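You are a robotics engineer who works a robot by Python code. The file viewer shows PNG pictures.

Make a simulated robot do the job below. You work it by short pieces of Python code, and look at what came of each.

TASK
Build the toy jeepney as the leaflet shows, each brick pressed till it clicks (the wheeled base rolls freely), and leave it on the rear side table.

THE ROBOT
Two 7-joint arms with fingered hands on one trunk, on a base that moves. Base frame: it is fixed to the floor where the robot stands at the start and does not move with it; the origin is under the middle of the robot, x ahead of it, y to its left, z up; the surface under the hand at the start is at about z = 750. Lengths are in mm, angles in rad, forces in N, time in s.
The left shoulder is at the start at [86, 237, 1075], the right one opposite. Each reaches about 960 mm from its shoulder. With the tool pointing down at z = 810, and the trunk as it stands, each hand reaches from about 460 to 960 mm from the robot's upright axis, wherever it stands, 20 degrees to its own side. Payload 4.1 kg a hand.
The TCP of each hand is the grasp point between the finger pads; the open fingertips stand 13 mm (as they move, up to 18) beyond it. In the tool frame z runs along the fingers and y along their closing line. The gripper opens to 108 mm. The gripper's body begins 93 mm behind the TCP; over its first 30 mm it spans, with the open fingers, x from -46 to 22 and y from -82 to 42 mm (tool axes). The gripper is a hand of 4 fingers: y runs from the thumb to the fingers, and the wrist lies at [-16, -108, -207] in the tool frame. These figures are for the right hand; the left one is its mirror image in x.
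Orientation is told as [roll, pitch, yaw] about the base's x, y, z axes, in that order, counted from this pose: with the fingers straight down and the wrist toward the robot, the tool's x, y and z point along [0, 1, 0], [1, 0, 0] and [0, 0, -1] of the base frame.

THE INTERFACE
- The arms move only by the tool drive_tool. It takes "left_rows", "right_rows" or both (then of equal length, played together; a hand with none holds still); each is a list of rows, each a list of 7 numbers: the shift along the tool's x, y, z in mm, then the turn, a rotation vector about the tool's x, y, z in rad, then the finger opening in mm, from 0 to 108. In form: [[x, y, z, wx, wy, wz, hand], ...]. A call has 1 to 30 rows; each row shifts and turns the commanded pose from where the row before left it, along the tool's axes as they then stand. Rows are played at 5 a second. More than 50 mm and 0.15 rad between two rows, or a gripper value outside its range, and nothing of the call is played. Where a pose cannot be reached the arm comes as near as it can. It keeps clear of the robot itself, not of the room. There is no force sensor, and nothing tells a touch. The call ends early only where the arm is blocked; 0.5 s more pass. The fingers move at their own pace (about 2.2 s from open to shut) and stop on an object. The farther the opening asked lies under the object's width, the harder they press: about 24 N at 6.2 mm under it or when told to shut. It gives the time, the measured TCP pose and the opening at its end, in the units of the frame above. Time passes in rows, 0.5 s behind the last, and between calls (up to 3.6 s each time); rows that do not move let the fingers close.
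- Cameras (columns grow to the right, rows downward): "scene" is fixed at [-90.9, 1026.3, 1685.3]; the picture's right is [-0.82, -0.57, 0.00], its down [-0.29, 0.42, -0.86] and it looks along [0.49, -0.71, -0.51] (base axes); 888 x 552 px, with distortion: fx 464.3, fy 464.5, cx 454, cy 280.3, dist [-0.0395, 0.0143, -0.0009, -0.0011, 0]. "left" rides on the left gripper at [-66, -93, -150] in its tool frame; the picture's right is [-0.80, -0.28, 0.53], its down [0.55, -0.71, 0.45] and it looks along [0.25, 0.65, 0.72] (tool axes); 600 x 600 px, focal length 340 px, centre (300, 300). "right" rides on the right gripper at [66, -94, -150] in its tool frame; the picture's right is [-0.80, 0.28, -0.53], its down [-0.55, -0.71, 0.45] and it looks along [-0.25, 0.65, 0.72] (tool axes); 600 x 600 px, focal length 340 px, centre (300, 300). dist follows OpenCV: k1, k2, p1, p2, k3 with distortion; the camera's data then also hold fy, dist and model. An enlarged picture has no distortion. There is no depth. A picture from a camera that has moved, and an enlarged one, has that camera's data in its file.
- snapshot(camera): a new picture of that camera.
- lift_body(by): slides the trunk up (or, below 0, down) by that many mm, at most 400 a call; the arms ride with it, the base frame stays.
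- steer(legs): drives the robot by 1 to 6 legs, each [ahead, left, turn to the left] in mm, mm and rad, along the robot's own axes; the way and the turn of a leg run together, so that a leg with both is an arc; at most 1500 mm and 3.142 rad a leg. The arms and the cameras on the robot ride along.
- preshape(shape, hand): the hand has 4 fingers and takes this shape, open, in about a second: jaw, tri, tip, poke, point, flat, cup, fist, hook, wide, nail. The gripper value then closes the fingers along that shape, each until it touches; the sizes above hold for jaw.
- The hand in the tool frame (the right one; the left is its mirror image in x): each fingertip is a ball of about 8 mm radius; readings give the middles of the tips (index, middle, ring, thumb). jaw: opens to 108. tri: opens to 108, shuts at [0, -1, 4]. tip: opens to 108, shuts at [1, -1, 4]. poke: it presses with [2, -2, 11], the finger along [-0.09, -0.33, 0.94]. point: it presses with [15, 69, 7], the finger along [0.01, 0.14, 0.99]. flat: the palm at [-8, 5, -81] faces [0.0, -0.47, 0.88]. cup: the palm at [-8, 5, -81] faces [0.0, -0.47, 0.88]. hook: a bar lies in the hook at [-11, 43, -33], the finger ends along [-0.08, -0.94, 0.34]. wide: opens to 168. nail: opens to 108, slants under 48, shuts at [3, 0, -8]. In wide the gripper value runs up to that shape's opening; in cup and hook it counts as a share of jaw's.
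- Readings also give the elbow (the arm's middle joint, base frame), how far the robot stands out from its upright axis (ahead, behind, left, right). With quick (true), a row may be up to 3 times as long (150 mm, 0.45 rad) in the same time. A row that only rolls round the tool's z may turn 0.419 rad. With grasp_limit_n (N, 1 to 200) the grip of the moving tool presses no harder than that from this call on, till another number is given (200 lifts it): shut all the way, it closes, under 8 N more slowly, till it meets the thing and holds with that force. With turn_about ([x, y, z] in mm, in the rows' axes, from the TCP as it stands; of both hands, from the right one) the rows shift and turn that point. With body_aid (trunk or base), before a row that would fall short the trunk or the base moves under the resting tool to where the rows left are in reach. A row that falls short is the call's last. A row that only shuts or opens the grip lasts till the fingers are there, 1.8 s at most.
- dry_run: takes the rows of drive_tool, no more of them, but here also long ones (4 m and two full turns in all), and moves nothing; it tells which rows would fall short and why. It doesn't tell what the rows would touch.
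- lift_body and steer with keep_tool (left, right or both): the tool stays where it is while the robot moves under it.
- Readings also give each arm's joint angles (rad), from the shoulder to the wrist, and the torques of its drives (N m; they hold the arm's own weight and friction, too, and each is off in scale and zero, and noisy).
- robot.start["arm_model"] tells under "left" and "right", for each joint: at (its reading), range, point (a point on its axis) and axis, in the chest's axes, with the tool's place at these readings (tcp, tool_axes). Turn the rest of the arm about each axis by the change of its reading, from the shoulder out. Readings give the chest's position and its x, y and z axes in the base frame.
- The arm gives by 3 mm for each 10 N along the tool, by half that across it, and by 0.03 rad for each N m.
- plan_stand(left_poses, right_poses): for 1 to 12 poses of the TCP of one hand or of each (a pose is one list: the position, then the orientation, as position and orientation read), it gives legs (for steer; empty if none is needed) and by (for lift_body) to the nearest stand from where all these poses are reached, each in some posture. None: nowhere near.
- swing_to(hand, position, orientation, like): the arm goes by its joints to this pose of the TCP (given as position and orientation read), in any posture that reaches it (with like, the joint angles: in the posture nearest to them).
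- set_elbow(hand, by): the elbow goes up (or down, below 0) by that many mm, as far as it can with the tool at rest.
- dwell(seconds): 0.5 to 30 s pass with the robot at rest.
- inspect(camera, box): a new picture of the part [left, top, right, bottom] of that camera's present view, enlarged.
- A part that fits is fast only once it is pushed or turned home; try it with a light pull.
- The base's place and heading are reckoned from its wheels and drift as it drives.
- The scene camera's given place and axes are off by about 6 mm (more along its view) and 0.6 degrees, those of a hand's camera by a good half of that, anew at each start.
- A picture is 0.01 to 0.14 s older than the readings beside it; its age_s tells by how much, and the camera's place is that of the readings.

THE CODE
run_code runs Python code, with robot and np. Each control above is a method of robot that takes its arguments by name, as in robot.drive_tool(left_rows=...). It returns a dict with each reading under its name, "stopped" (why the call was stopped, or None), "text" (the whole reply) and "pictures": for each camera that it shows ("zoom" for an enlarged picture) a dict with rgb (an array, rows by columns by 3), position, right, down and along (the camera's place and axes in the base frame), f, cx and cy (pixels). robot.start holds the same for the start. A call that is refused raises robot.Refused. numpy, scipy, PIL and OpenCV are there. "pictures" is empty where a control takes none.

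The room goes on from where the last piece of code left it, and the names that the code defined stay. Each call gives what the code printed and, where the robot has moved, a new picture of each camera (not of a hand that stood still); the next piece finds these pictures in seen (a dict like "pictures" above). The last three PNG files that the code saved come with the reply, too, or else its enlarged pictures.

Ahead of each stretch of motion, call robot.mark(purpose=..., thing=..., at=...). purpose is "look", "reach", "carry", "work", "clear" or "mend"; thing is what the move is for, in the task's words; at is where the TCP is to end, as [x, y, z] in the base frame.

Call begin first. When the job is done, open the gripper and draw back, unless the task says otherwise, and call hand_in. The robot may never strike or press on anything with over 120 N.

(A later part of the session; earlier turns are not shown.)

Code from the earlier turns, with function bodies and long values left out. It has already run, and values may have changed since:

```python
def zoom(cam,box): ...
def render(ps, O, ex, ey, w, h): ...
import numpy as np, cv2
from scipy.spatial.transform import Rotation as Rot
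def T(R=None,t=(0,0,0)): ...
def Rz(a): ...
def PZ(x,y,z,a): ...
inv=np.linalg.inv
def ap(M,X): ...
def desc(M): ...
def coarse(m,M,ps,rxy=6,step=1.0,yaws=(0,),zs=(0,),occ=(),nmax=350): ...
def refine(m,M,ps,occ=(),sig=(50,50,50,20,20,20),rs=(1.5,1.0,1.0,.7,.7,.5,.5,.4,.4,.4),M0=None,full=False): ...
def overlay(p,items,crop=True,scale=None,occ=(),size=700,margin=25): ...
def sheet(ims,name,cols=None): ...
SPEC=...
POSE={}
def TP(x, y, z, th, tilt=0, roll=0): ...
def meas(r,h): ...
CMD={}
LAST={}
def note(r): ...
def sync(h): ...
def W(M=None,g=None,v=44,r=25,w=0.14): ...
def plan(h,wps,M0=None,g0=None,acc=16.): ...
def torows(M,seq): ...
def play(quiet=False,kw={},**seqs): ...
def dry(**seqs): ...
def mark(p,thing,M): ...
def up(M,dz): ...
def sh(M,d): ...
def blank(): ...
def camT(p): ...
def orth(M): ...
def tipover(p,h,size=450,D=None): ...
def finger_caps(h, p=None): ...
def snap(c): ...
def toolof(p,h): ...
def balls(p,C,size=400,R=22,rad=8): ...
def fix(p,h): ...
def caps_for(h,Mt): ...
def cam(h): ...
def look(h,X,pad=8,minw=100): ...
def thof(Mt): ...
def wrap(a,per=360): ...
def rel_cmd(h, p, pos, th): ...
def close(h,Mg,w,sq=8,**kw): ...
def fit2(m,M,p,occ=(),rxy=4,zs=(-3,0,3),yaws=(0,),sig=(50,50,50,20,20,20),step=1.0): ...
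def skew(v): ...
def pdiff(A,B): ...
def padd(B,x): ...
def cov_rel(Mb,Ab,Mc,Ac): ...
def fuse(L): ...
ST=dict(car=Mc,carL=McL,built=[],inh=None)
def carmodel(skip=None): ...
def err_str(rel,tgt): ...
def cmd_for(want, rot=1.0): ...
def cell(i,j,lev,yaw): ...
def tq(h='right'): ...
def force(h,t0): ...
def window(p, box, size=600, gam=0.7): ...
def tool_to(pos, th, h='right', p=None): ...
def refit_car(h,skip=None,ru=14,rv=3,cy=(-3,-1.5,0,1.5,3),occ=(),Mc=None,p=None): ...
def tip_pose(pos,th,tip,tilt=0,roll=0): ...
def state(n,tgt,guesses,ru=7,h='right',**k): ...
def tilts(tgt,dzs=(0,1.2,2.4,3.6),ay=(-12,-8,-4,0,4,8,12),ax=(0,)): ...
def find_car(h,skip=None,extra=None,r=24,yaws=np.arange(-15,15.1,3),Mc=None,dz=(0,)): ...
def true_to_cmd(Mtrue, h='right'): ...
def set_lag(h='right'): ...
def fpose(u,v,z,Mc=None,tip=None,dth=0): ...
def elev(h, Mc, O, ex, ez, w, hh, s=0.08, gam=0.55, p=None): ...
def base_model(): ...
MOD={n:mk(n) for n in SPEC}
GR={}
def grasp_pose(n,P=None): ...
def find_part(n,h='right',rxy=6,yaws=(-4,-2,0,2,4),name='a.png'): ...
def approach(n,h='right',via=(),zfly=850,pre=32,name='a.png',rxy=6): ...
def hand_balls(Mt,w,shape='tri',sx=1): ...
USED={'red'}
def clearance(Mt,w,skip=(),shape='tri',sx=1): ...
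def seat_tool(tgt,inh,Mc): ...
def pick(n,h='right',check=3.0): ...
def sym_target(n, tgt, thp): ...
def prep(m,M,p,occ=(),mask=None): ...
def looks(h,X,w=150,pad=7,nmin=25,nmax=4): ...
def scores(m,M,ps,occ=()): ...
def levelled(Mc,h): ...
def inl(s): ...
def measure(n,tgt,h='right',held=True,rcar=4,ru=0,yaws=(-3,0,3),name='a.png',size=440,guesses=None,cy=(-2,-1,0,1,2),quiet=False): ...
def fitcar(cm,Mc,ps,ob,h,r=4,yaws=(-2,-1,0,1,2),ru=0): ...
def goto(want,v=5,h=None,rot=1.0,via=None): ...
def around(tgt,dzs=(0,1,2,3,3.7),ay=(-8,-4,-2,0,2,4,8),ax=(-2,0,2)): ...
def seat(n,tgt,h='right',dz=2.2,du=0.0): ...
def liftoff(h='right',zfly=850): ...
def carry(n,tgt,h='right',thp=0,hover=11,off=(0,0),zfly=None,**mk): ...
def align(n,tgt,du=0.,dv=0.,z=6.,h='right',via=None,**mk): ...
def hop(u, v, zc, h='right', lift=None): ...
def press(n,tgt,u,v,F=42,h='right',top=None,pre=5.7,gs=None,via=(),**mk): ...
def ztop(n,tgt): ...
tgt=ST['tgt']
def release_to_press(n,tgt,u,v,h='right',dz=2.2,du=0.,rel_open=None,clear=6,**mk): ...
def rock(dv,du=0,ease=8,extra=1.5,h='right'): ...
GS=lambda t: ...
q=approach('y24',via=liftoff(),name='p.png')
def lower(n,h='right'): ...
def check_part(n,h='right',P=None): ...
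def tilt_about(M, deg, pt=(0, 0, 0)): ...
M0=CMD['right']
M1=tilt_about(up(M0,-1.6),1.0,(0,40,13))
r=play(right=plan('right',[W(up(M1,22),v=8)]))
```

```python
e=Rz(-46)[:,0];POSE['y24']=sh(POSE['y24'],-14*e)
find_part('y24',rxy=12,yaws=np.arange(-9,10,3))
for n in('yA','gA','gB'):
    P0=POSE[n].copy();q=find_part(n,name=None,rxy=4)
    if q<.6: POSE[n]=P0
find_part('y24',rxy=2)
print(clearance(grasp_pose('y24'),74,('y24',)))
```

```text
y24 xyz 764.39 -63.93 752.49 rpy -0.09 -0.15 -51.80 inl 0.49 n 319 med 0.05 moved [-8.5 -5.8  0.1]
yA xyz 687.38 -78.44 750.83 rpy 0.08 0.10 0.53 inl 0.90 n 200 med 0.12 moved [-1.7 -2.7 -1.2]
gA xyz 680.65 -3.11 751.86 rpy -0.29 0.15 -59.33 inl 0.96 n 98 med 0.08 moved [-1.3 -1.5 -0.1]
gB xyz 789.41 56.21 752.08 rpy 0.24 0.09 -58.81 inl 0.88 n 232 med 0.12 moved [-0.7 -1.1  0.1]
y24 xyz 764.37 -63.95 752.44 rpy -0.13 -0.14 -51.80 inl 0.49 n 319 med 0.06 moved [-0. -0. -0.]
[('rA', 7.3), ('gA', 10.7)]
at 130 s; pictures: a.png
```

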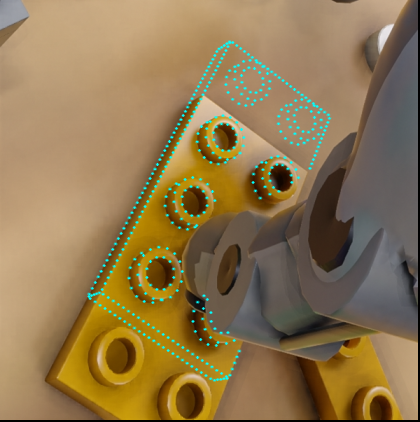

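```python
POSE['y24']=POSE['y24']@T(t=(-16,0,0))
find_part('y24',rxy=3)
for th in(-52,38,128):
    GR['y24']['th']=th;print(th,clearance(grasp_pose('y24'),74 if th!=38 else 42,('y24',)))
GR['y24']['th']=-52
def plot_tray(extra=(),box=(560,900,-420,200),s=.6,name='m.png'):
    x0,x1,y0,y1=box;im=np.full((int((x1-x0)/s),int((y1-y0)/s),3),235,np.uint8)
    f=lambda X:np.c_[(y1-X[:,1])/s,(x1-X[:,0])/s].astype(np.int32)
    for n,P in POSE.items():
        if n in USED: continue
        a,b,_=MOD[n].size;c=ap(P,np.array([[-a,-b,0],[a,-b,0],[a,b,0],[-a,b,0]])/2);cv2.polylines(im,[f(c)],True,(0,0,0),1);cv2.putText(im,n,tuple(int(v) for v in f(P[None,:3,3])[0]),0,.4,(200,0,0))
    for c,r in extra: cv2.circle(im,tuple(int(v) for v in f(c[None])[0]),int(r/s),(0,0,255),1)
    sheet([im],name)
plot_tray(hand_balls(grasp_pose('y24'),74)[::5],box=(620,870,-180,110),s=.5)
```

```text
y24 xyz 754.37 -51.20 752.47 rpy -0.09 -0.12 -51.80 inl 0.94 n 320 med 0.05 moved [-0.1  0.2  0.1]
-52 [('gA', -4.5)]
38 [('yA', -4.9), ('gwB', 3.5)]
128 [('gA', -4.1)]
at 130 s; pictures: a.png, m.png
```

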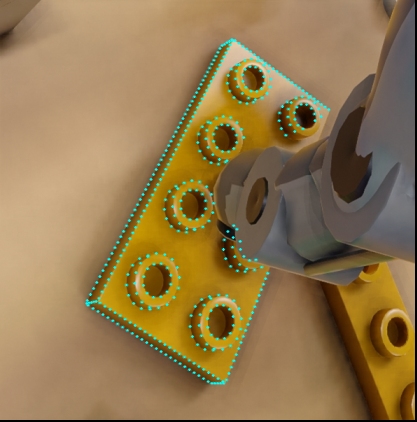

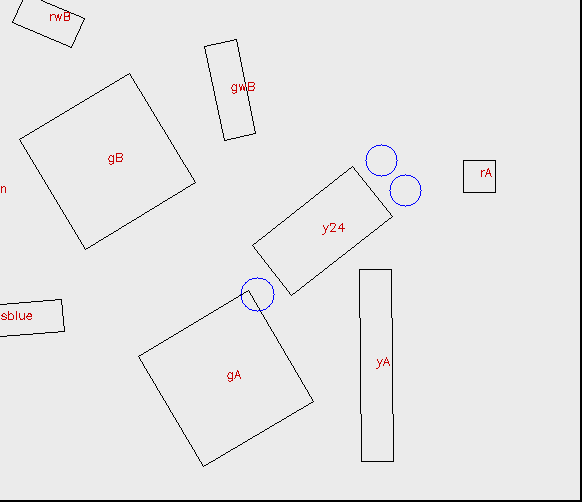

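```python
p=ST['pp'];Tt=p['tool'];th_tip=ap(Tt,LAST['right_fingertips'][3]);P=POSE['y24']
d0=np.r_[P[:2,3],P[2,3]+15.2]-th_tip;M0=CMD['right']
A=sh(M0,(d0[0],d0[1],-3));B=sh(M0,d0);dd=np.array([20,-10,0.]);C=sh(B,dd)
mark('mend','yellow 2x4 plate',C)
s=plan('right',[W(A,v=6,r=0),W(B,v=4,r=0)]);s+=plan('right',[W(C,v=6)],M0=B)
POSE['y24']=sh(P,dd*.93);Mg=grasp_pose('y24')
s+=plan('right',[W(up(C,12),57,v=8,r=2),W(up(Mg,16),74,v=14)],M0=C)
r=play(right=s)
find_part('y24',rxy=6,yaws=np.arange(-12,13,3));print(clearance(grasp_pose('y24'),74,('y24',)))
```

```text
t133.2 right 14 rows: xyz 774.90 -58.40 783.50 rpy 0.06 -0.23 -51.74 | lag [1.9 2.1 0.7] [-0.14 -0.19  0.07] grip 72.6
y24 xyz 767.30 -54.84 752.10 rpy 0.09 -0.07 -63.35 inl 0.95 n 347 med 0.07 moved [-5.7  5.7 -0.4]
[('rA', 10.7), ('gA', 10.3)]
at 133 s; pictures: scene, right, a.png
```

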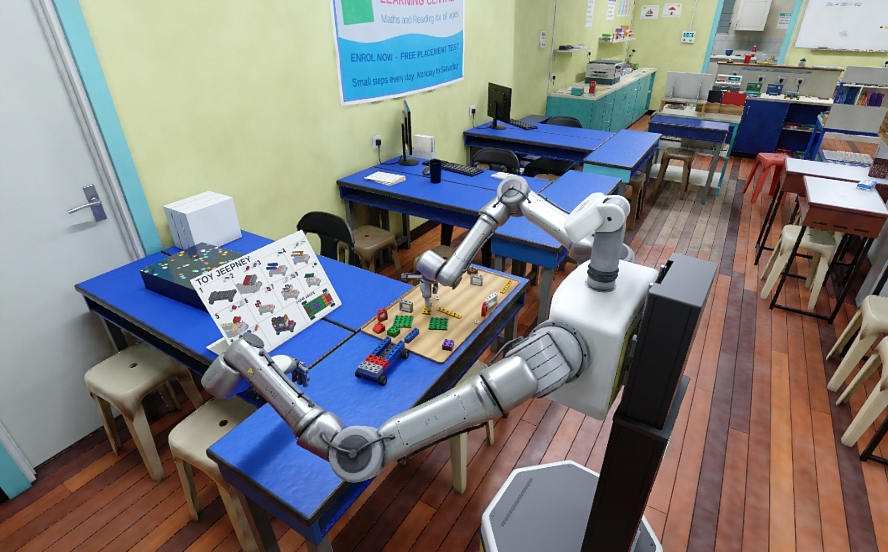

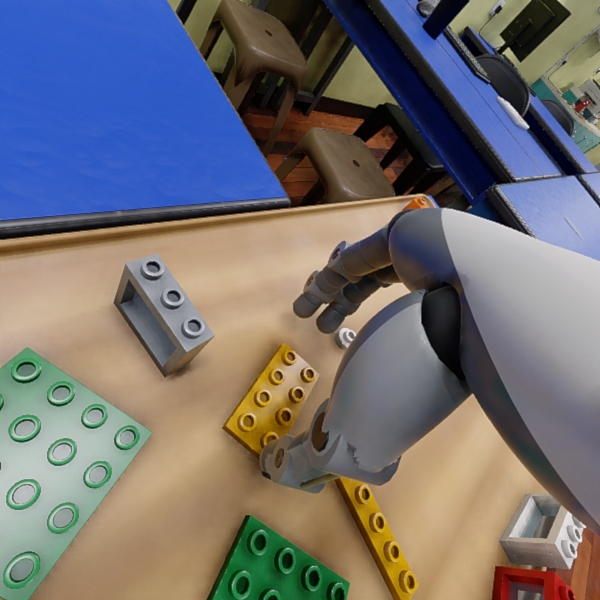

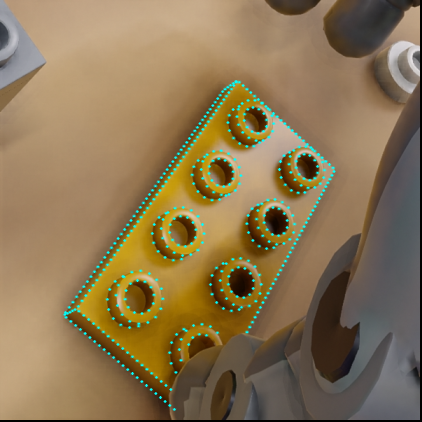

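```python
def lower(n,h='right',z=None,tilt=0):
    g=GR[n];p=ST['pp'];Mg=grasp_pose(n)
    Mgc=rel_cmd(h,p,Mg[:3,3],thof(Mg));Mgc=tilt_about(Mgc,tilt,(0,0,13));mark('reach',g['name'],Mgc);ST['t0']=tq(h)
    play(**{h:plan(h,[W(up(Mgc,9),g['open'],v=16,r=2),W(Mgc,g['open'],v=4)])});print('force',force(h,ST['t0']))
    return check_part(n,h)
GR['y24'].update(z=11.6,th=-63)
M=lower('y24',tilt=1.7)
M1=CMD['right']
r=play(right=[(M1,50)]*5,kw=dict(grasp_limit_n=5));print(force('right',ST['t0']))
M=check_part('y24')
```

```text
t134.8 right 6 rows: xyz 766.50 -54.80 767.00 rpy 0.17 -1.43 -63.25 | lag [1.2 0.2 3.5] [ 0.32 -0.03  0.22] grip 72.9
force [-0.1  0.9  6.3]
in tool xyz 1.11 -0.77 14.54 rpy 179.85 -1.36 90.00 inl 0.97 n 367 med 0.06 | z 750.9 tips [[9.7, 43.2, 4.4], [-8.8, 44.9, 3.7], [-27.3, -7.0, -59.8], [-5.7, -45.7, 2.7]]
t136.7 right 5 rows: xyz 766.50 -54.60 767.80 rpy 0.23 -2.06 -63.54 | lag [1.2 0.4 4.3] [-0.22 -0.37 -0.07] grip 47.2
[ 2.   1.7 11.2]
in tool xyz -0.07 -1.61 16.58 rpy 179.66 -1.63 89.45 inl 0.95 n 272 med 0.05 | z 753.0 tips [[9.1, 30.3, 4.2], [-8.9, 32.5, 3.9], [-27.0, -7.2, -64.5], [-2.3, -29.1, 3.6]]
at 137 s; pictures: scene, right, a.png
```

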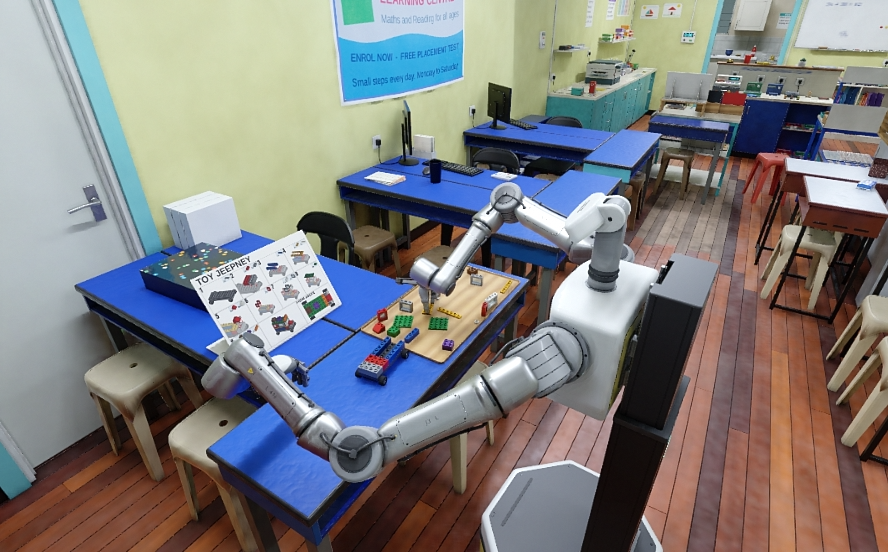

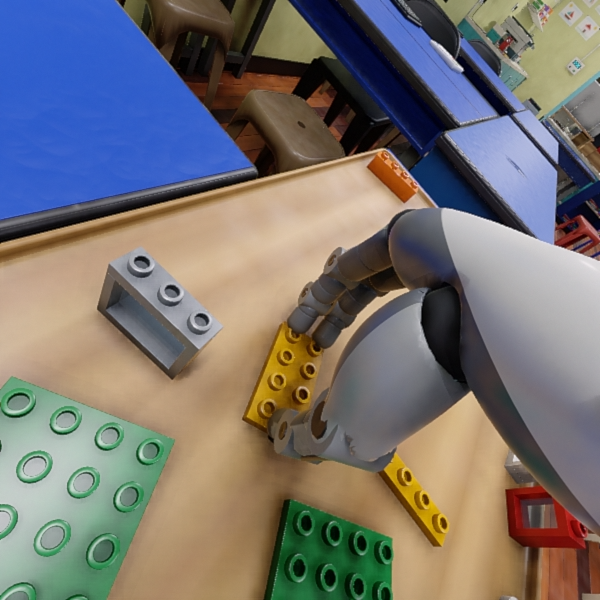

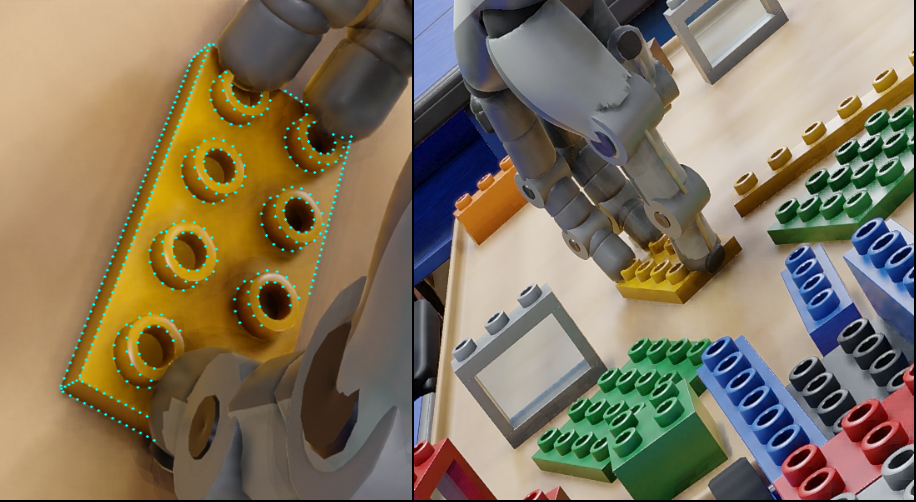

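```python
p=ST['pp'];Tt=p['tool'];tips=np.array(LAST['right_fingertips']);m=MOD['y24']
q=look('left',ap(ST['pM'],m.X)+(0,-4,5),5)
ML,_=coarse(m,sh(ST['pM'],(-1,-4,-3)),[q],rxy=6,zs=(-3,-1.5,0,1.5,3));ML,info=refine(m,ML,[q],sig=(50,50,3,1,1,20));print(desc(ML),info)
X=ML@inv(ST['pM'])
sheet([balls(q,ap(X@Tt,tips[:2]),600,24),balls(q,ap(X@Tt,tips[3:]),600,24),balls(p,ap(Tt,tips[:2]),600,24)],'a.png')
print(np.round(ap(inv(ST['pM'])@Tt,tips),1))
```

```text
xyz 766.39 -65.25 748.66 rpy 0.14 -0.08 -63.36 inl 0.66 n 340 med 0.13
[[ 31.6   8.8  13.3]
 [ 33.6  -9.2  13.6]
 [ -8.1 -27.4  80.7]
 [-27.9  -2.   12.2]]
at 137 s; pictures: a.png
```

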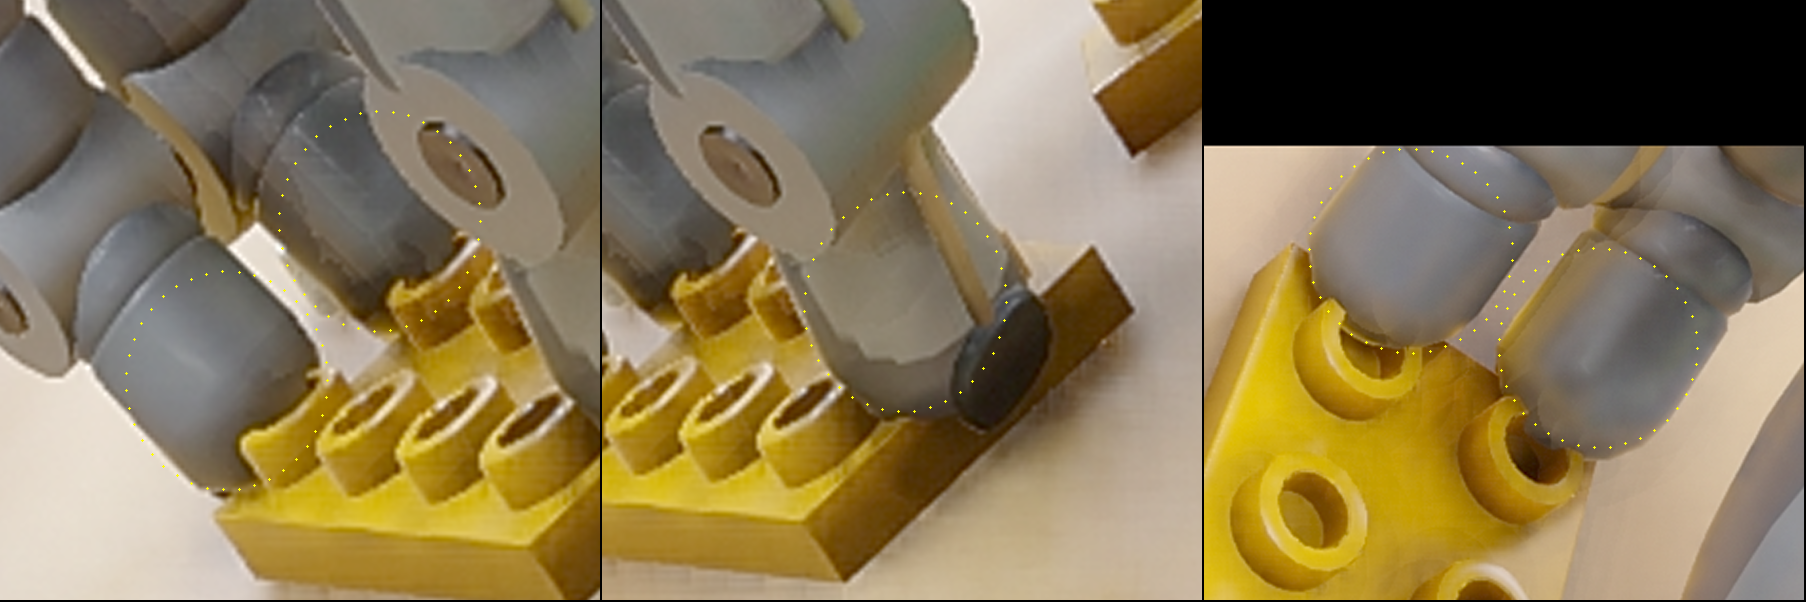

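```python
M1=CMD['right'];mark('carry','yellow 2x4 plate',up(M1,22))
r=play(right=[(up(M1,z),50) for z in(3,7,14,22)])
p=look('right',np.vstack([ap(POSE['y24'],m.X),ap(up(POSE['y24'],18),m.X)]),12)
for dz in(0,17):
    M,_=coarse(m,up(ST['pM'],dz),[p],rxy=5,zs=(-3,-1.5,0,1.5,3),yaws=(-3,0,3));M,info=refine(m,M,[p]);print(dz,desc(M),info,'| in tool',desc(inv(p['tool'])@M))
print(r['right_fingertips'])
sheet([p['rgb'],look('left',ap(up(POSE['y24'],8),m.X),10)['rgb']],'a.png')
```

```text
t137.9 right 4 rows: xyz 765.40 -54.80 785.90 rpy -0.06 -1.83 -63.31 | lag [0.1 0.2 0.4] [-0.14 -0.01  0.15] grip 49.7
0 xyz 764.95 -54.27 751.68 rpy -0.21 -0.08 -60.94 inl 0.96 n 330 med 0.06 | in tool xyz 0.15 -2.31 32.82 rpy 179.83 -1.68 87.66
17 xyz 767.73 -48.19 769.68 rpy -2.29 1.12 -61.32 inl 0.46 n 320 med 0.04 | in tool xyz 5.38 -5.94 14.70 rpy 177.74 -2.88 88.04
[[9.7, 31.9, 4.1], [-10.0, 32.5, 4.4], [-27.8, -7.1, -59.9], [-2.1, -32.2, 2.3]]
at 138 s; pictures: scene, right, a.png
```

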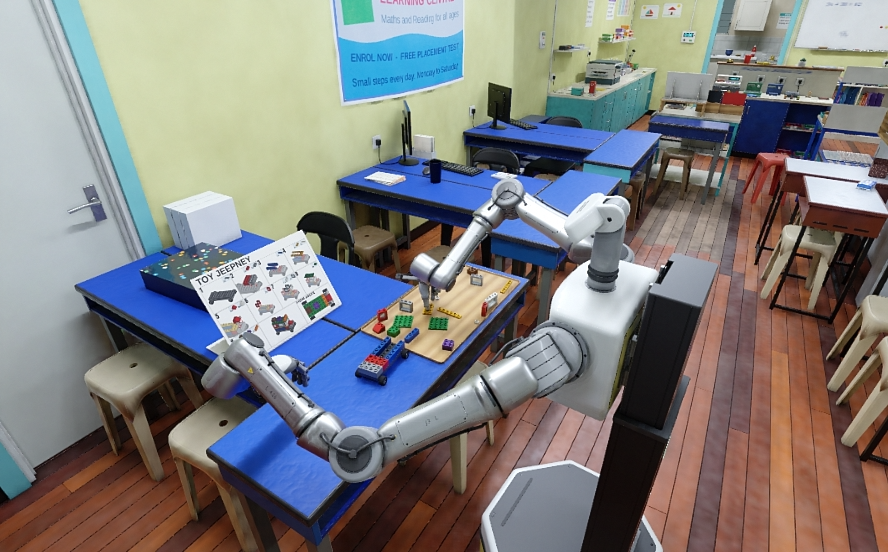

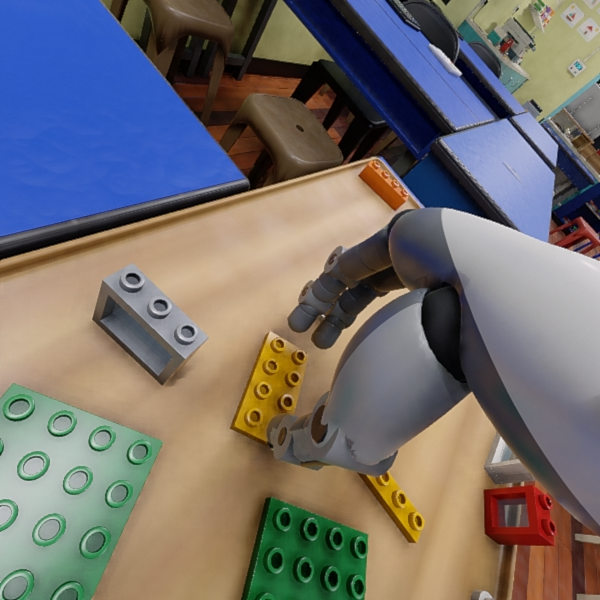

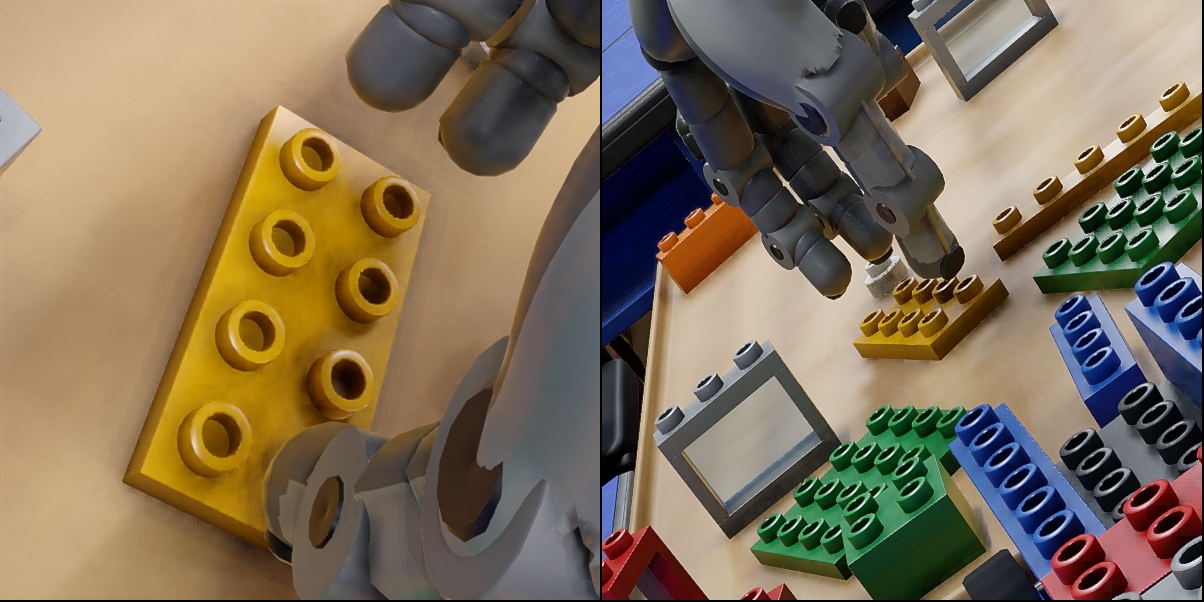

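```python
POSE['y24']=PZ(764.95,-54.27,751.7,-60.94)
mark('mend','yellow 2x4 plate',CMD['right'])
r=note(robot.preshape(shape='nail',hand='right'));print(r['right_gripper_width'],r['right_fingertips'])
M1=TP(765,-54.3,786,-61)
r=play(right=[(M1,g) for g in(60,32)]+[(M1,32)]*2);print(r['right_fingertips'])
Tt=cam('right')['tool'];tips=np.array(LAST['right_fingertips'])
p=look('right',ap(Tt,tips[[0,3]]),20);q=look('left',ap(Tt,tips[[0,3]])+(0,-8,-3),15)
sheet([p['rgb'],(255*(q['rgb']/255.)**.7).astype(np.uint8),zoom('scene',[360,255,508,347])['rgb'][:,200:600]],'a.png')
```

```text
100.6 [[-0.3, 60.3, 3.6], [-9.7, -4.7, -46.1], [-27.8, -7.1, -59.9], [-6.7, -56.7, 3.2]]
t141.4 right 4 rows: xyz 765.00 -53.60 785.20 rpy 0.11 -0.06 -60.79 | lag [ 0.   0.7 -0.8] [ 0.01 -0.13  0.21] grip 31.9
[[0.3, 24.4, -7.2], [-9.2, -3.4, -50.9], [-27.1, -8.6, -59.3], [0.1, -24.5, -9.3]]
at 141 s; pictures: scene, right, a.png
```

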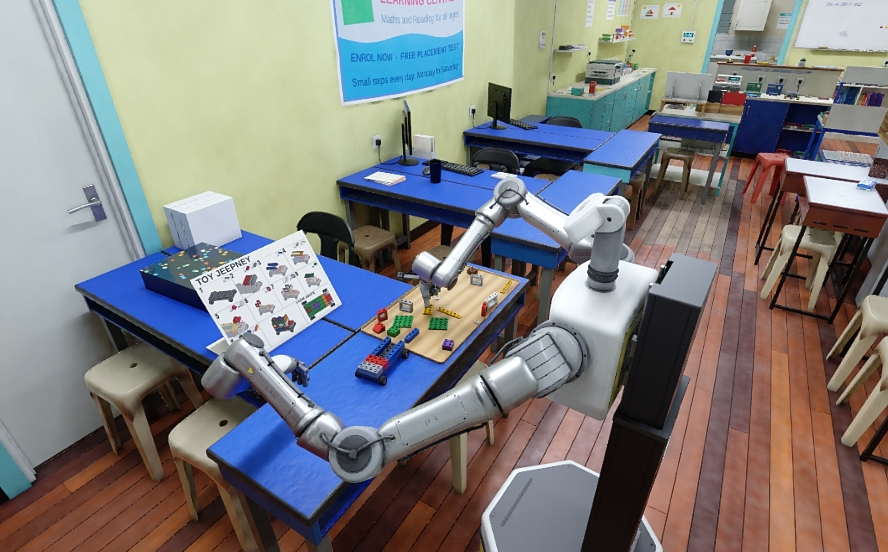

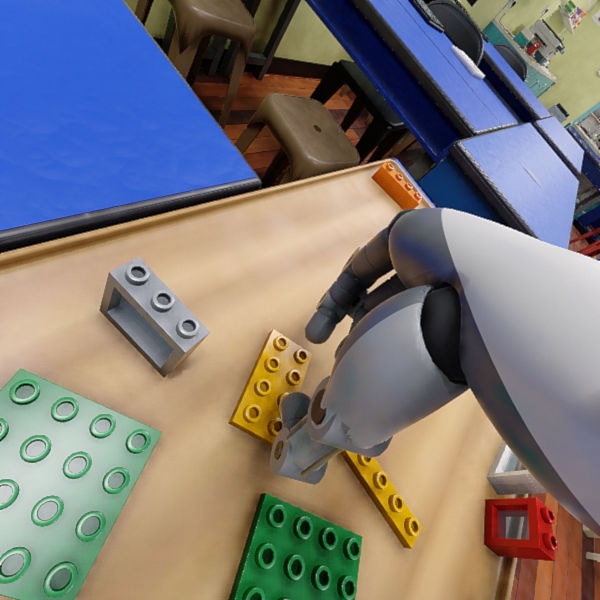

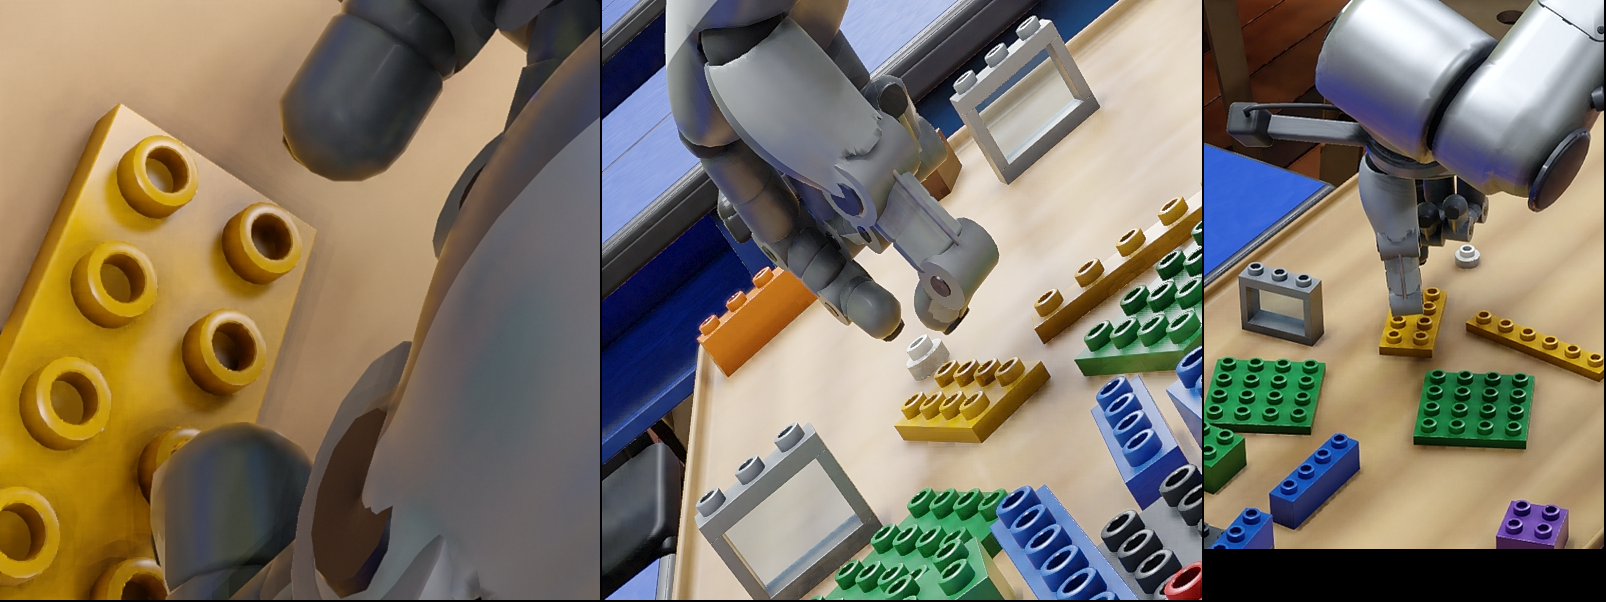

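```python
def hand_balls(Mt,w,shape='tri',sx=1):
    y=w/2+8;B=[]
    if shape=='nail':
        a=np.array([0,y,-7.2]);b=a+(0,13,-7.5);c=b+(0,14,-15);B+=[(a,8.5),((a+b)/2,8),(b,9),((b+c)/2,9),(c,11)]
        a=np.array([0,-y,-9]);b=a+(0,-17,-10);c=b+(-2*sx,-2,-24);B+=[(a,8.5),((a+b)/2,9),(b,10.5),((b+c)/2,11),(c,13)]
        B+=[(np.array([-10*sx,28,-35]),11),(np.array([-28*sx,25,-38]),11)]
        return [(ap(Mt,c),r) for c,r in B]
    for x in((9.3,-9.7) if shape=='tri' else (1,)):
        a=np.array([x*sx,y,4.2]);sl=7.5+max(0,(70-w))*0.08;b=a+(0,sl,-12+max(0,70-w)*.05);c=b+(0,3+max(0,70-w)*0.16,-20)
        B+=[(a,8.5),((a+b)/2,8),(b,9.5),((b+c)/2,9),(c,11)]
    a=np.array([(1-w*0.075)*sx,-y,3]);b=a+(-1*sx,-4-max(0,70-w)*.08,-20);c=b+(-2*sx,1-max(0,70-w)*.15,-22)
    B+=[(a,8.5),((a+b)/2,9),(b,10.5),((b+c)/2,11),(c,13)]
    return [(ap(Mt,c),r) for c,r in B]
def caps_for(h,Mt):
    t=np.array(LAST[h+'_fingertips']);sx=1 if h=='right' else -1;shape=LAST[h+'_shape'];w=t[0][1]-t[3][1]-16
    if shape=='nail' and w>52: shape='tip'
    if shape=='jaw': shape='tri'
    dy=(t[0][1]+t[3][1])/2;B=hand_balls(Mt@T(t=(0,dy,0)),w,shape,sx);out=[]
    for k,(c,r) in enumerate(B):
        out.append((c,r+.5))
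        if k%5 and k<len(B)-(2 if shape=='nail' else 0): out.append(((c+B[k-1][0])/2,r))
    for x in((9,-10) if shape=='tri' else (2,)):
        a=ap(inv(Mt),B[4][0]);a[0]=x*sx
        for f in(.3,.6,1): out.append((ap(Mt,a+(np.array([x*sx,48,-62])-a)*f),11))
    return out
for off in(0,-8,-12,-16):
    GR['y24'].update(th=29,z=0,w=31.6,open=42,shape='nail',off=(off,0));print(off,clearance(grasp_pose('y24'),42,('y24',),'nail'))
GR['y24'].update(off=(-13,0))
Mg=grasp_pose('y24');mark('reach','yellow 2x4 plate',Mg)
s=plan('right',[W(up(Mg,48),42,r=10),W(up(Mg,22),42,v=12)]);print(len(s),dry(right=s).split('\n')[0])
r=play(right=s);print(r['right_fingertips'])
find_part('y24',rxy=4)
```

```text
0 [('yA', -3.9), ('gwB', 0.0)]
-8 [('yA', -3.4), ('gwB', 7.7)]
-12 [('yA', -2.9), ('gwB', 11.5)]
-16 [('yA', -1.8)]
15 every row is in reach
t144.9 right 15 rows: xyz 771.80 -64.50 773.80 rpy -0.06 -0.17 29.11 | lag [0.5 1.1 0.1] [ 0.03 -0.18  0.05] grip 40.8
[[-0.1, 28.9, -6.9], [-9.2, -3.4, -50.9], [-27.1, -8.6, -59.3], [-1.3, -28.3, -9.2]]
y24 xyz 765.08 -53.01 752.70 rpy -0.42 -0.25 -61.15 inl 0.94 n 329 med 0.08 moved [0.1 1.3 1. ]
at 145 s; pictures: scene, right, a.png
```

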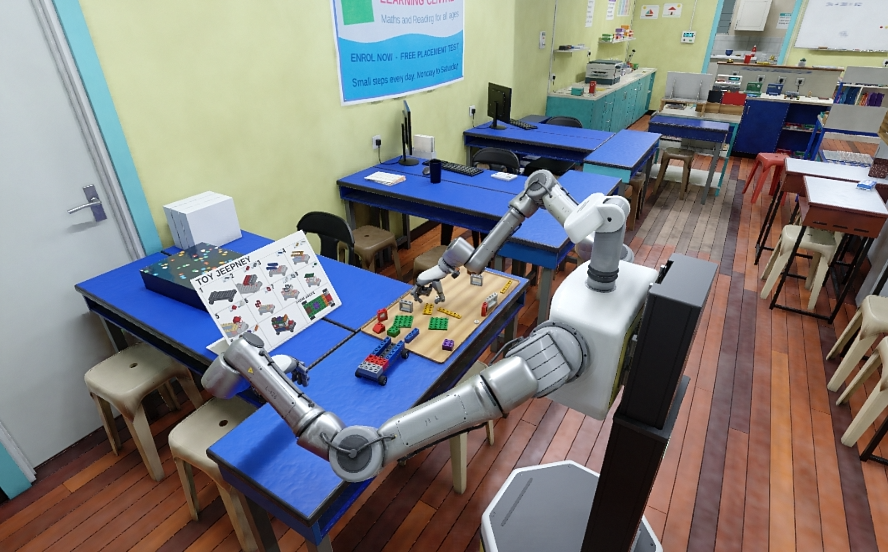

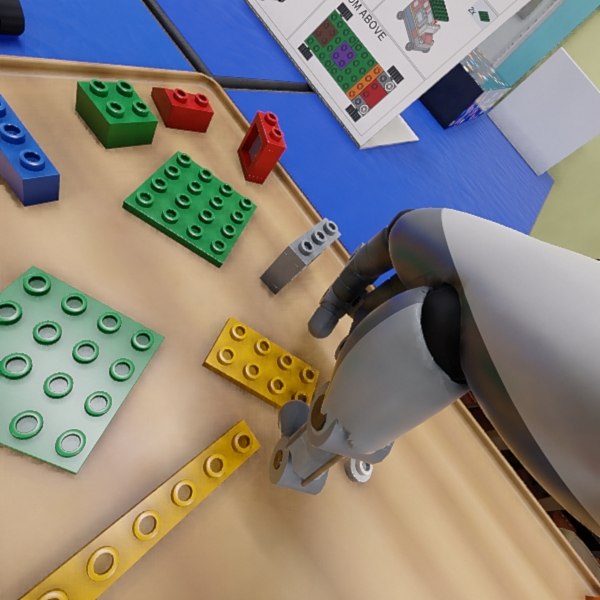

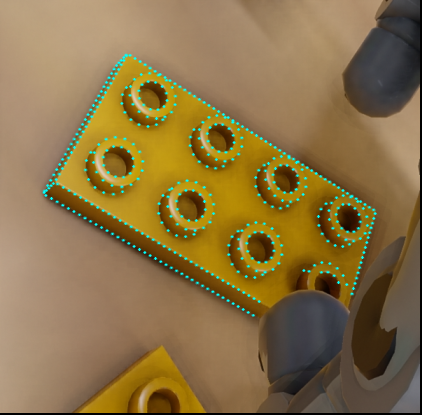

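```python
p=ST['pp'];Tt=p['tool'];m=MOD['y24']
q=look('left',ap(Tt,[[0,45,0],[0,-55,0],[0,0,15],[0,0,-25]])+(0,-8,-3),2)
ML,_=coarse(m,sh(POSE['y24'],(0,-8,-3.5)),[q],rxy=6,zs=(-3,-1.5,0,1.5,3));ML,info=refine(m,ML,[q],sig=(50,50,1,.5,.5,20));print(desc(ML),info)
TL_=ML@inv(POSE['y24'])@Tt
def profile(q,TL_,x=0,s=.11,y0=62,y1=-62,z0=-38,z1=14):
    im=render([q],ap(TL_,[x,y0,z0]),-TL_[:3,1]*s,TL_[:3,2]*s,int((y0-y1)/s),int((z1-z0)/s));im=(255*(im/255.)**.6).astype(np.uint8)
    for y in range(-60,61,10): u=int((y0-y)/s);cv2.line(im,(u,0),(u,im.shape[0]),(0,120,255),1);cv2.putText(im,str(y),(u+2,12),0,.4,(255,0,0))
    for z in range(-35,15,5): v=int((z-z0)/s);cv2.line(im,(0,v),(im.shape[1],v),(0,120,255),1) if z%10==0 else None;cv2.putText(im,str(z),(0,v+4),0,.4,(255,0,0))
    for t in np.array(LAST['right_fingertips'])[[0,3]]: cv2.circle(im,(int((y0-t[1])/s),int((t[2]-z0)/s)),int(8/s),(255,255,0),1)
    return im
sheet([profile(q,TL_)],'a.png')
```

```text
xyz 764.33 -64.06 748.91 rpy 0.00 -0.14 -61.10 inl 0.81 n 338 med 0.14
at 145 s; pictures: a.png
```

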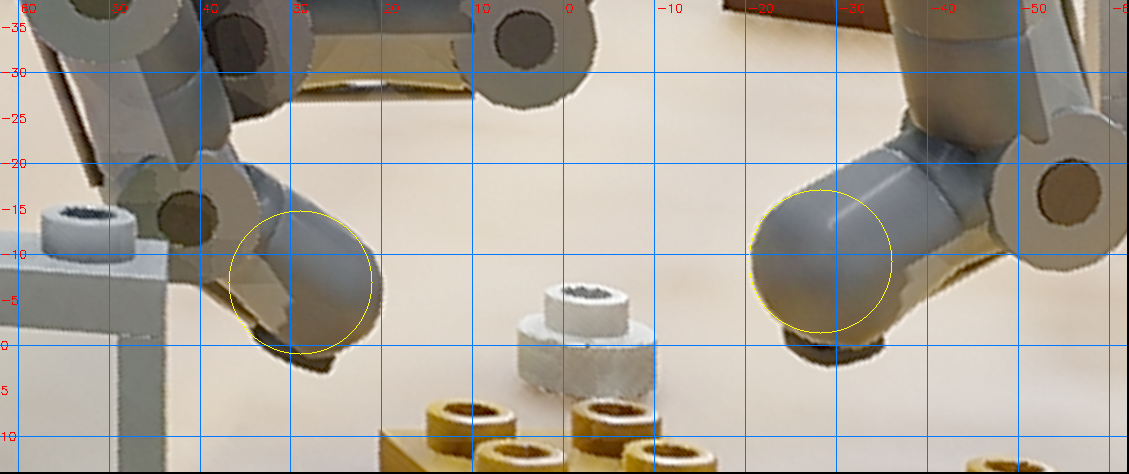

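```python
GR['y24'].update(z=4.7,open=37,off=(-14,1.5))
M=lower('y24',tilt=0.8)
M1=CMD['right']
r=play(right=[(M1,0)]*3,kw=dict(grasp_limit_n=6));print(force('right',ST['t0']))
M=check_part('y24')
q=look('left',ap(ST['pp']['tool'],[[0,45,0],[0,-55,0],[0,0,15],[0,0,-25]])+(0,-8,-3),2)
ML,_=coarse(m,ML,[q],rxy=4,zs=(-1.5,0,1.5),yaws=(-3,0,3));ML,info=refine(m,ML,[q]);print(desc(ML),info)
sheet([profile(q,ML@inv(M)@ST['pp']['tool'])],'b.png')
```

```text
t145.7 right 3 rows: xyz 772.20 -66.30 757.30 rpy 0.17 -0.46 29.05 | lag [ 0.9 -0.2 -0.2] [-0.01  0.38  0.22] grip 36.2
force [ 1.9  0.9 -2.1]
in tool xyz 13.36 -0.77 4.41 rpy 178.81 0.50 -179.77 inl 0.95 n 305 med 0.07 | z 753.8 tips [[1.5, 25.4, -7.2], [-9.2, -3.4, -50.9], [-27.1, -8.6, -59.3], [-0.8, -26.5, -8.4]]
t147.2 right 3 rows: xyz 772.30 -66.20 757.40 rpy 0.29 -0.46 29.05 | lag [ 1.  -0.1 -0.1] [0.09 0.44 0.22] grip 13.6
[ 3.4  0.7 -0.4]
in tool xyz 15.81 -6.06 6.72 rpy 179.58 1.60 -177.95 inl 0.48 n 276 med 0.17 | z 751.7 tips [[2.6, 11.0, -8.0], [-8.5, -3.6, -57.3], [-27.0, -6.8, -65.2], [3.1, -11.8, -11.3]]
xyz 758.54 -51.61 752.09 rpy 1.09 -0.07 -56.25 inl 0.40 n 327 med 0.23
at 147 s; pictures: scene, right, a.png, b.png
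```

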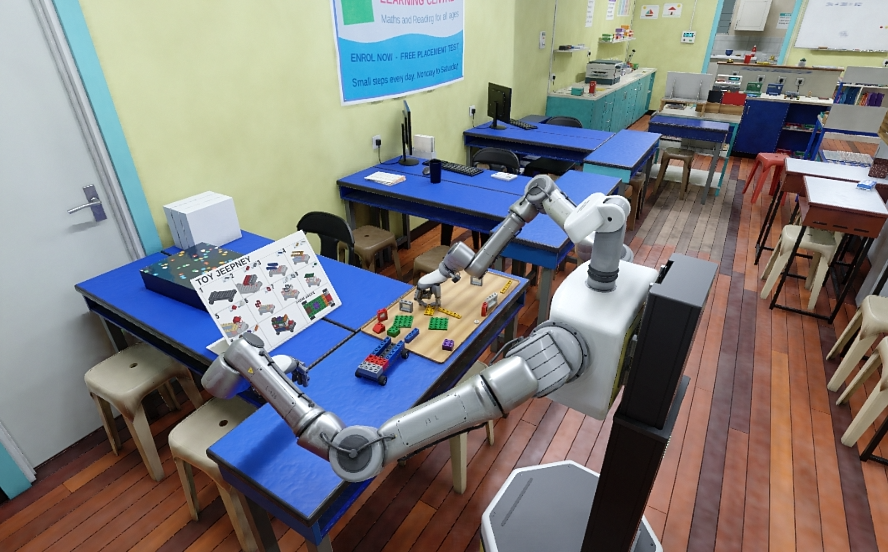

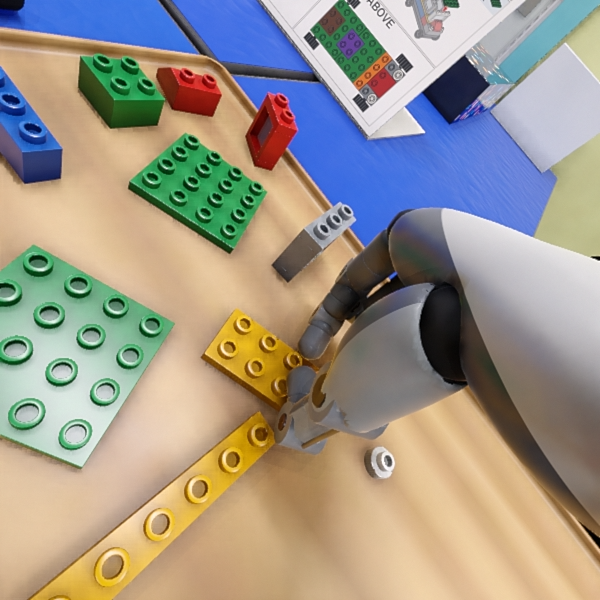

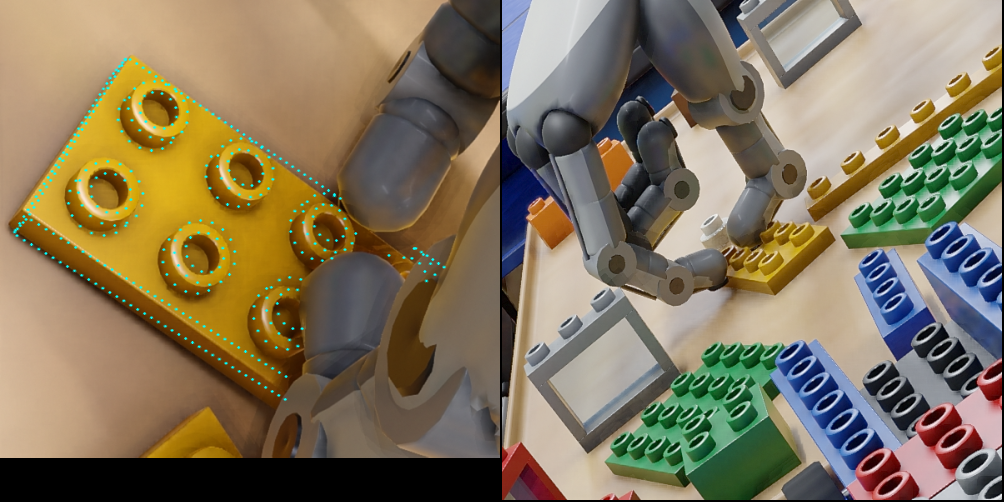

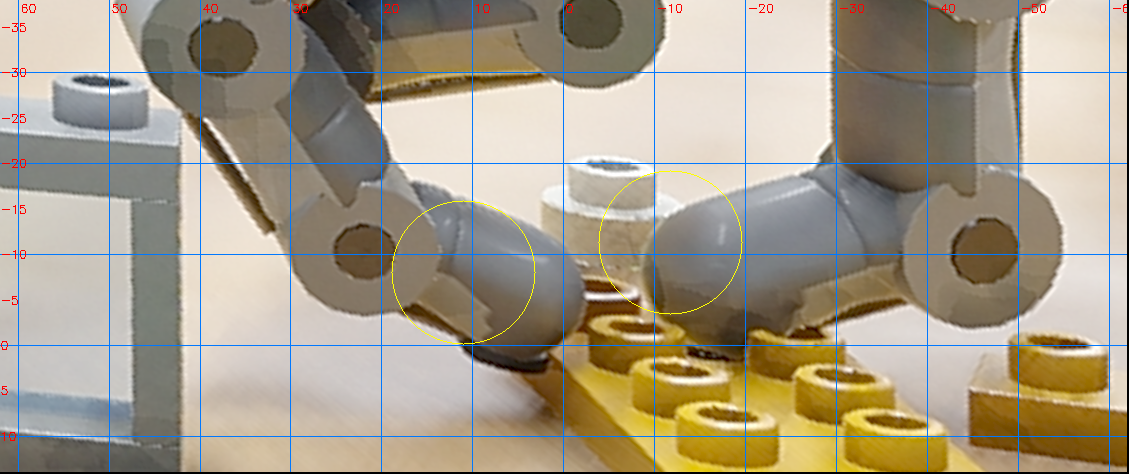

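```python
P=POSE['y24'].copy();POSE['y24']=sh(P,-7*Rz(29)[:,0]);find_part('y24',rxy=6,yaws=np.arange(-10,11,2))
p=ST['pp'];M=POSE['y24'];print('in tool',desc(inv(p['tool'])@M))
ML,_=coarse(m,sh(M,(-1,-10,-3.5)),[q],rxy=4,zs=(-1.5,0,1.5),yaws=(-1,0,1));ML,info=refine(m,ML,[q],sig=(50,50,1,.5,.5,20));print(desc(ML),info)
sheet([profile(q,ML@inv(M)@p['tool'])],'b.png')
```

```text
y24 xyz 759.18 -53.38 752.43 rpy 0.07 0.14 -65.69 inl 0.89 n 279 med 0.07 moved [ 0.2  3.  -0.3]
in tool xyz 16.68 -7.73 5.95 rpy 179.57 0.14 -175.20
xyz 756.17 -65.01 748.64 rpy 0.33 -0.16 -65.71 inl 0.72 n 340 med 0.13
at 147 s; pictures: a.png, b.png
```

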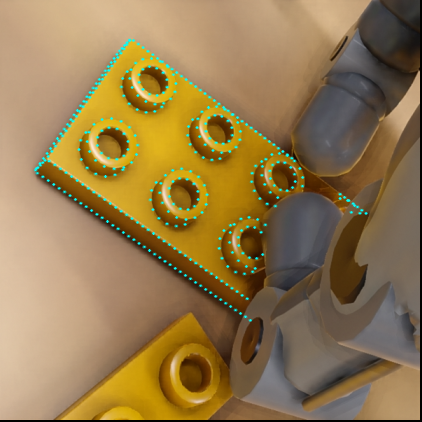

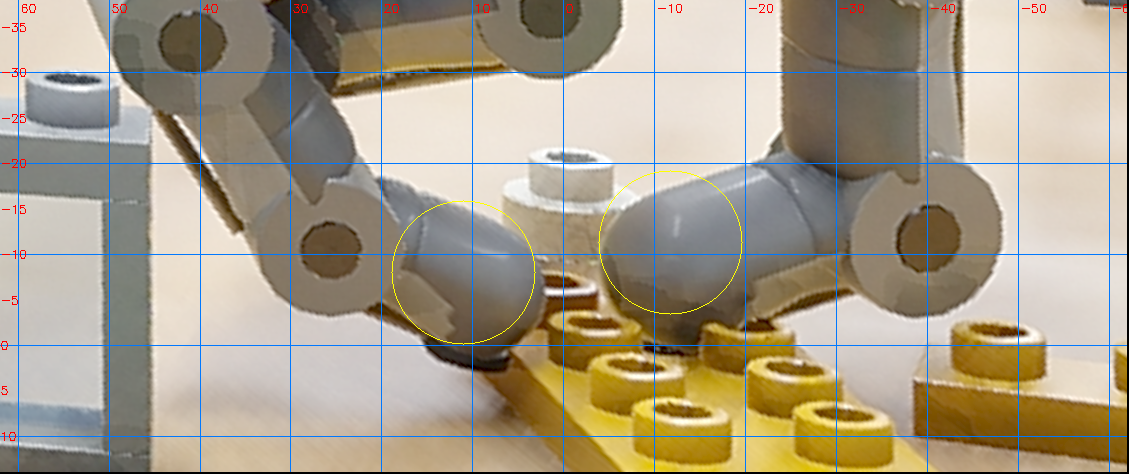

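```python
M1=CMD['right'];mark('carry','yellow 2x4 plate',up(M1,14))
r=play(right=[(up(M1,z),0) for z in(3,8,14)]);print(r['right_fingertips'])
def where(n,P,dzs,h='right'):
    m=MOD[n];rnd=SPEC[n][3]=='r';p=look(h,np.vstack([ap(up(P,d),m.X) for d in dzs]),14);res=[]
    for dz in dzs:
        for ax,ay in([(0,0)] if dz==0 else [(0,0),(8,0),(-8,0),(0,8),(0,-8)]):
            M,_=coarse(m,up(P,dz)@T(Rot.from_euler('xy',[ax,ay],degrees=True).as_matrix()),[p],rxy=4,zs=(-3,-1.5,0,1.5,3),yaws=(0,) if rnd else (-4,0,4),nmax=200)
            M,info=refine(m,M,[p],sig=(50,50,50,20,20,.01 if rnd else 20));res.append((scores(m,M,[p]),M,info))
    sc,M,info=max(res,key=lambda b:b[0]);print(n,desc(M),info,'| in tool',desc(inv(p['tool'])@M));ST['pp']=p;ST['pM']=M
    o='left' if h=='right' else 'right';q=look(o,ap(M,m.X)+(0,-8,0),10)
    sheet([overlay(p,[(m,M)],size=450,margin=60),cv2.resize((255*(q['rgb']/255.)**.7).astype(np.uint8),(500,500))],'a.png');return M
M=where('y24',POSE['y24'],(0,13))
```

```text
t148.3 right 3 rows: xyz 770.70 -65.40 771.20 rpy 0.17 -0.46 29.05 | lag [-0.6  0.7 -0.3] [-0.01  0.38  0.22] grip 2.5
[[2.7, 11.4, -8.0], [-8.6, -4.4, -50.9], [-26.7, -7.5, -59.7], [1.8, -7.5, -9.5]]
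y24 xyz 757.13 -53.39 751.77 rpy 0.17 -1.14 -67.65 inl 0.81 n 313 med 0.10 | in tool xyz 15.92 -7.37 18.79 rpy 179.61 1.35 -173.34
at 148 s; pictures: scene, right, a.png
```

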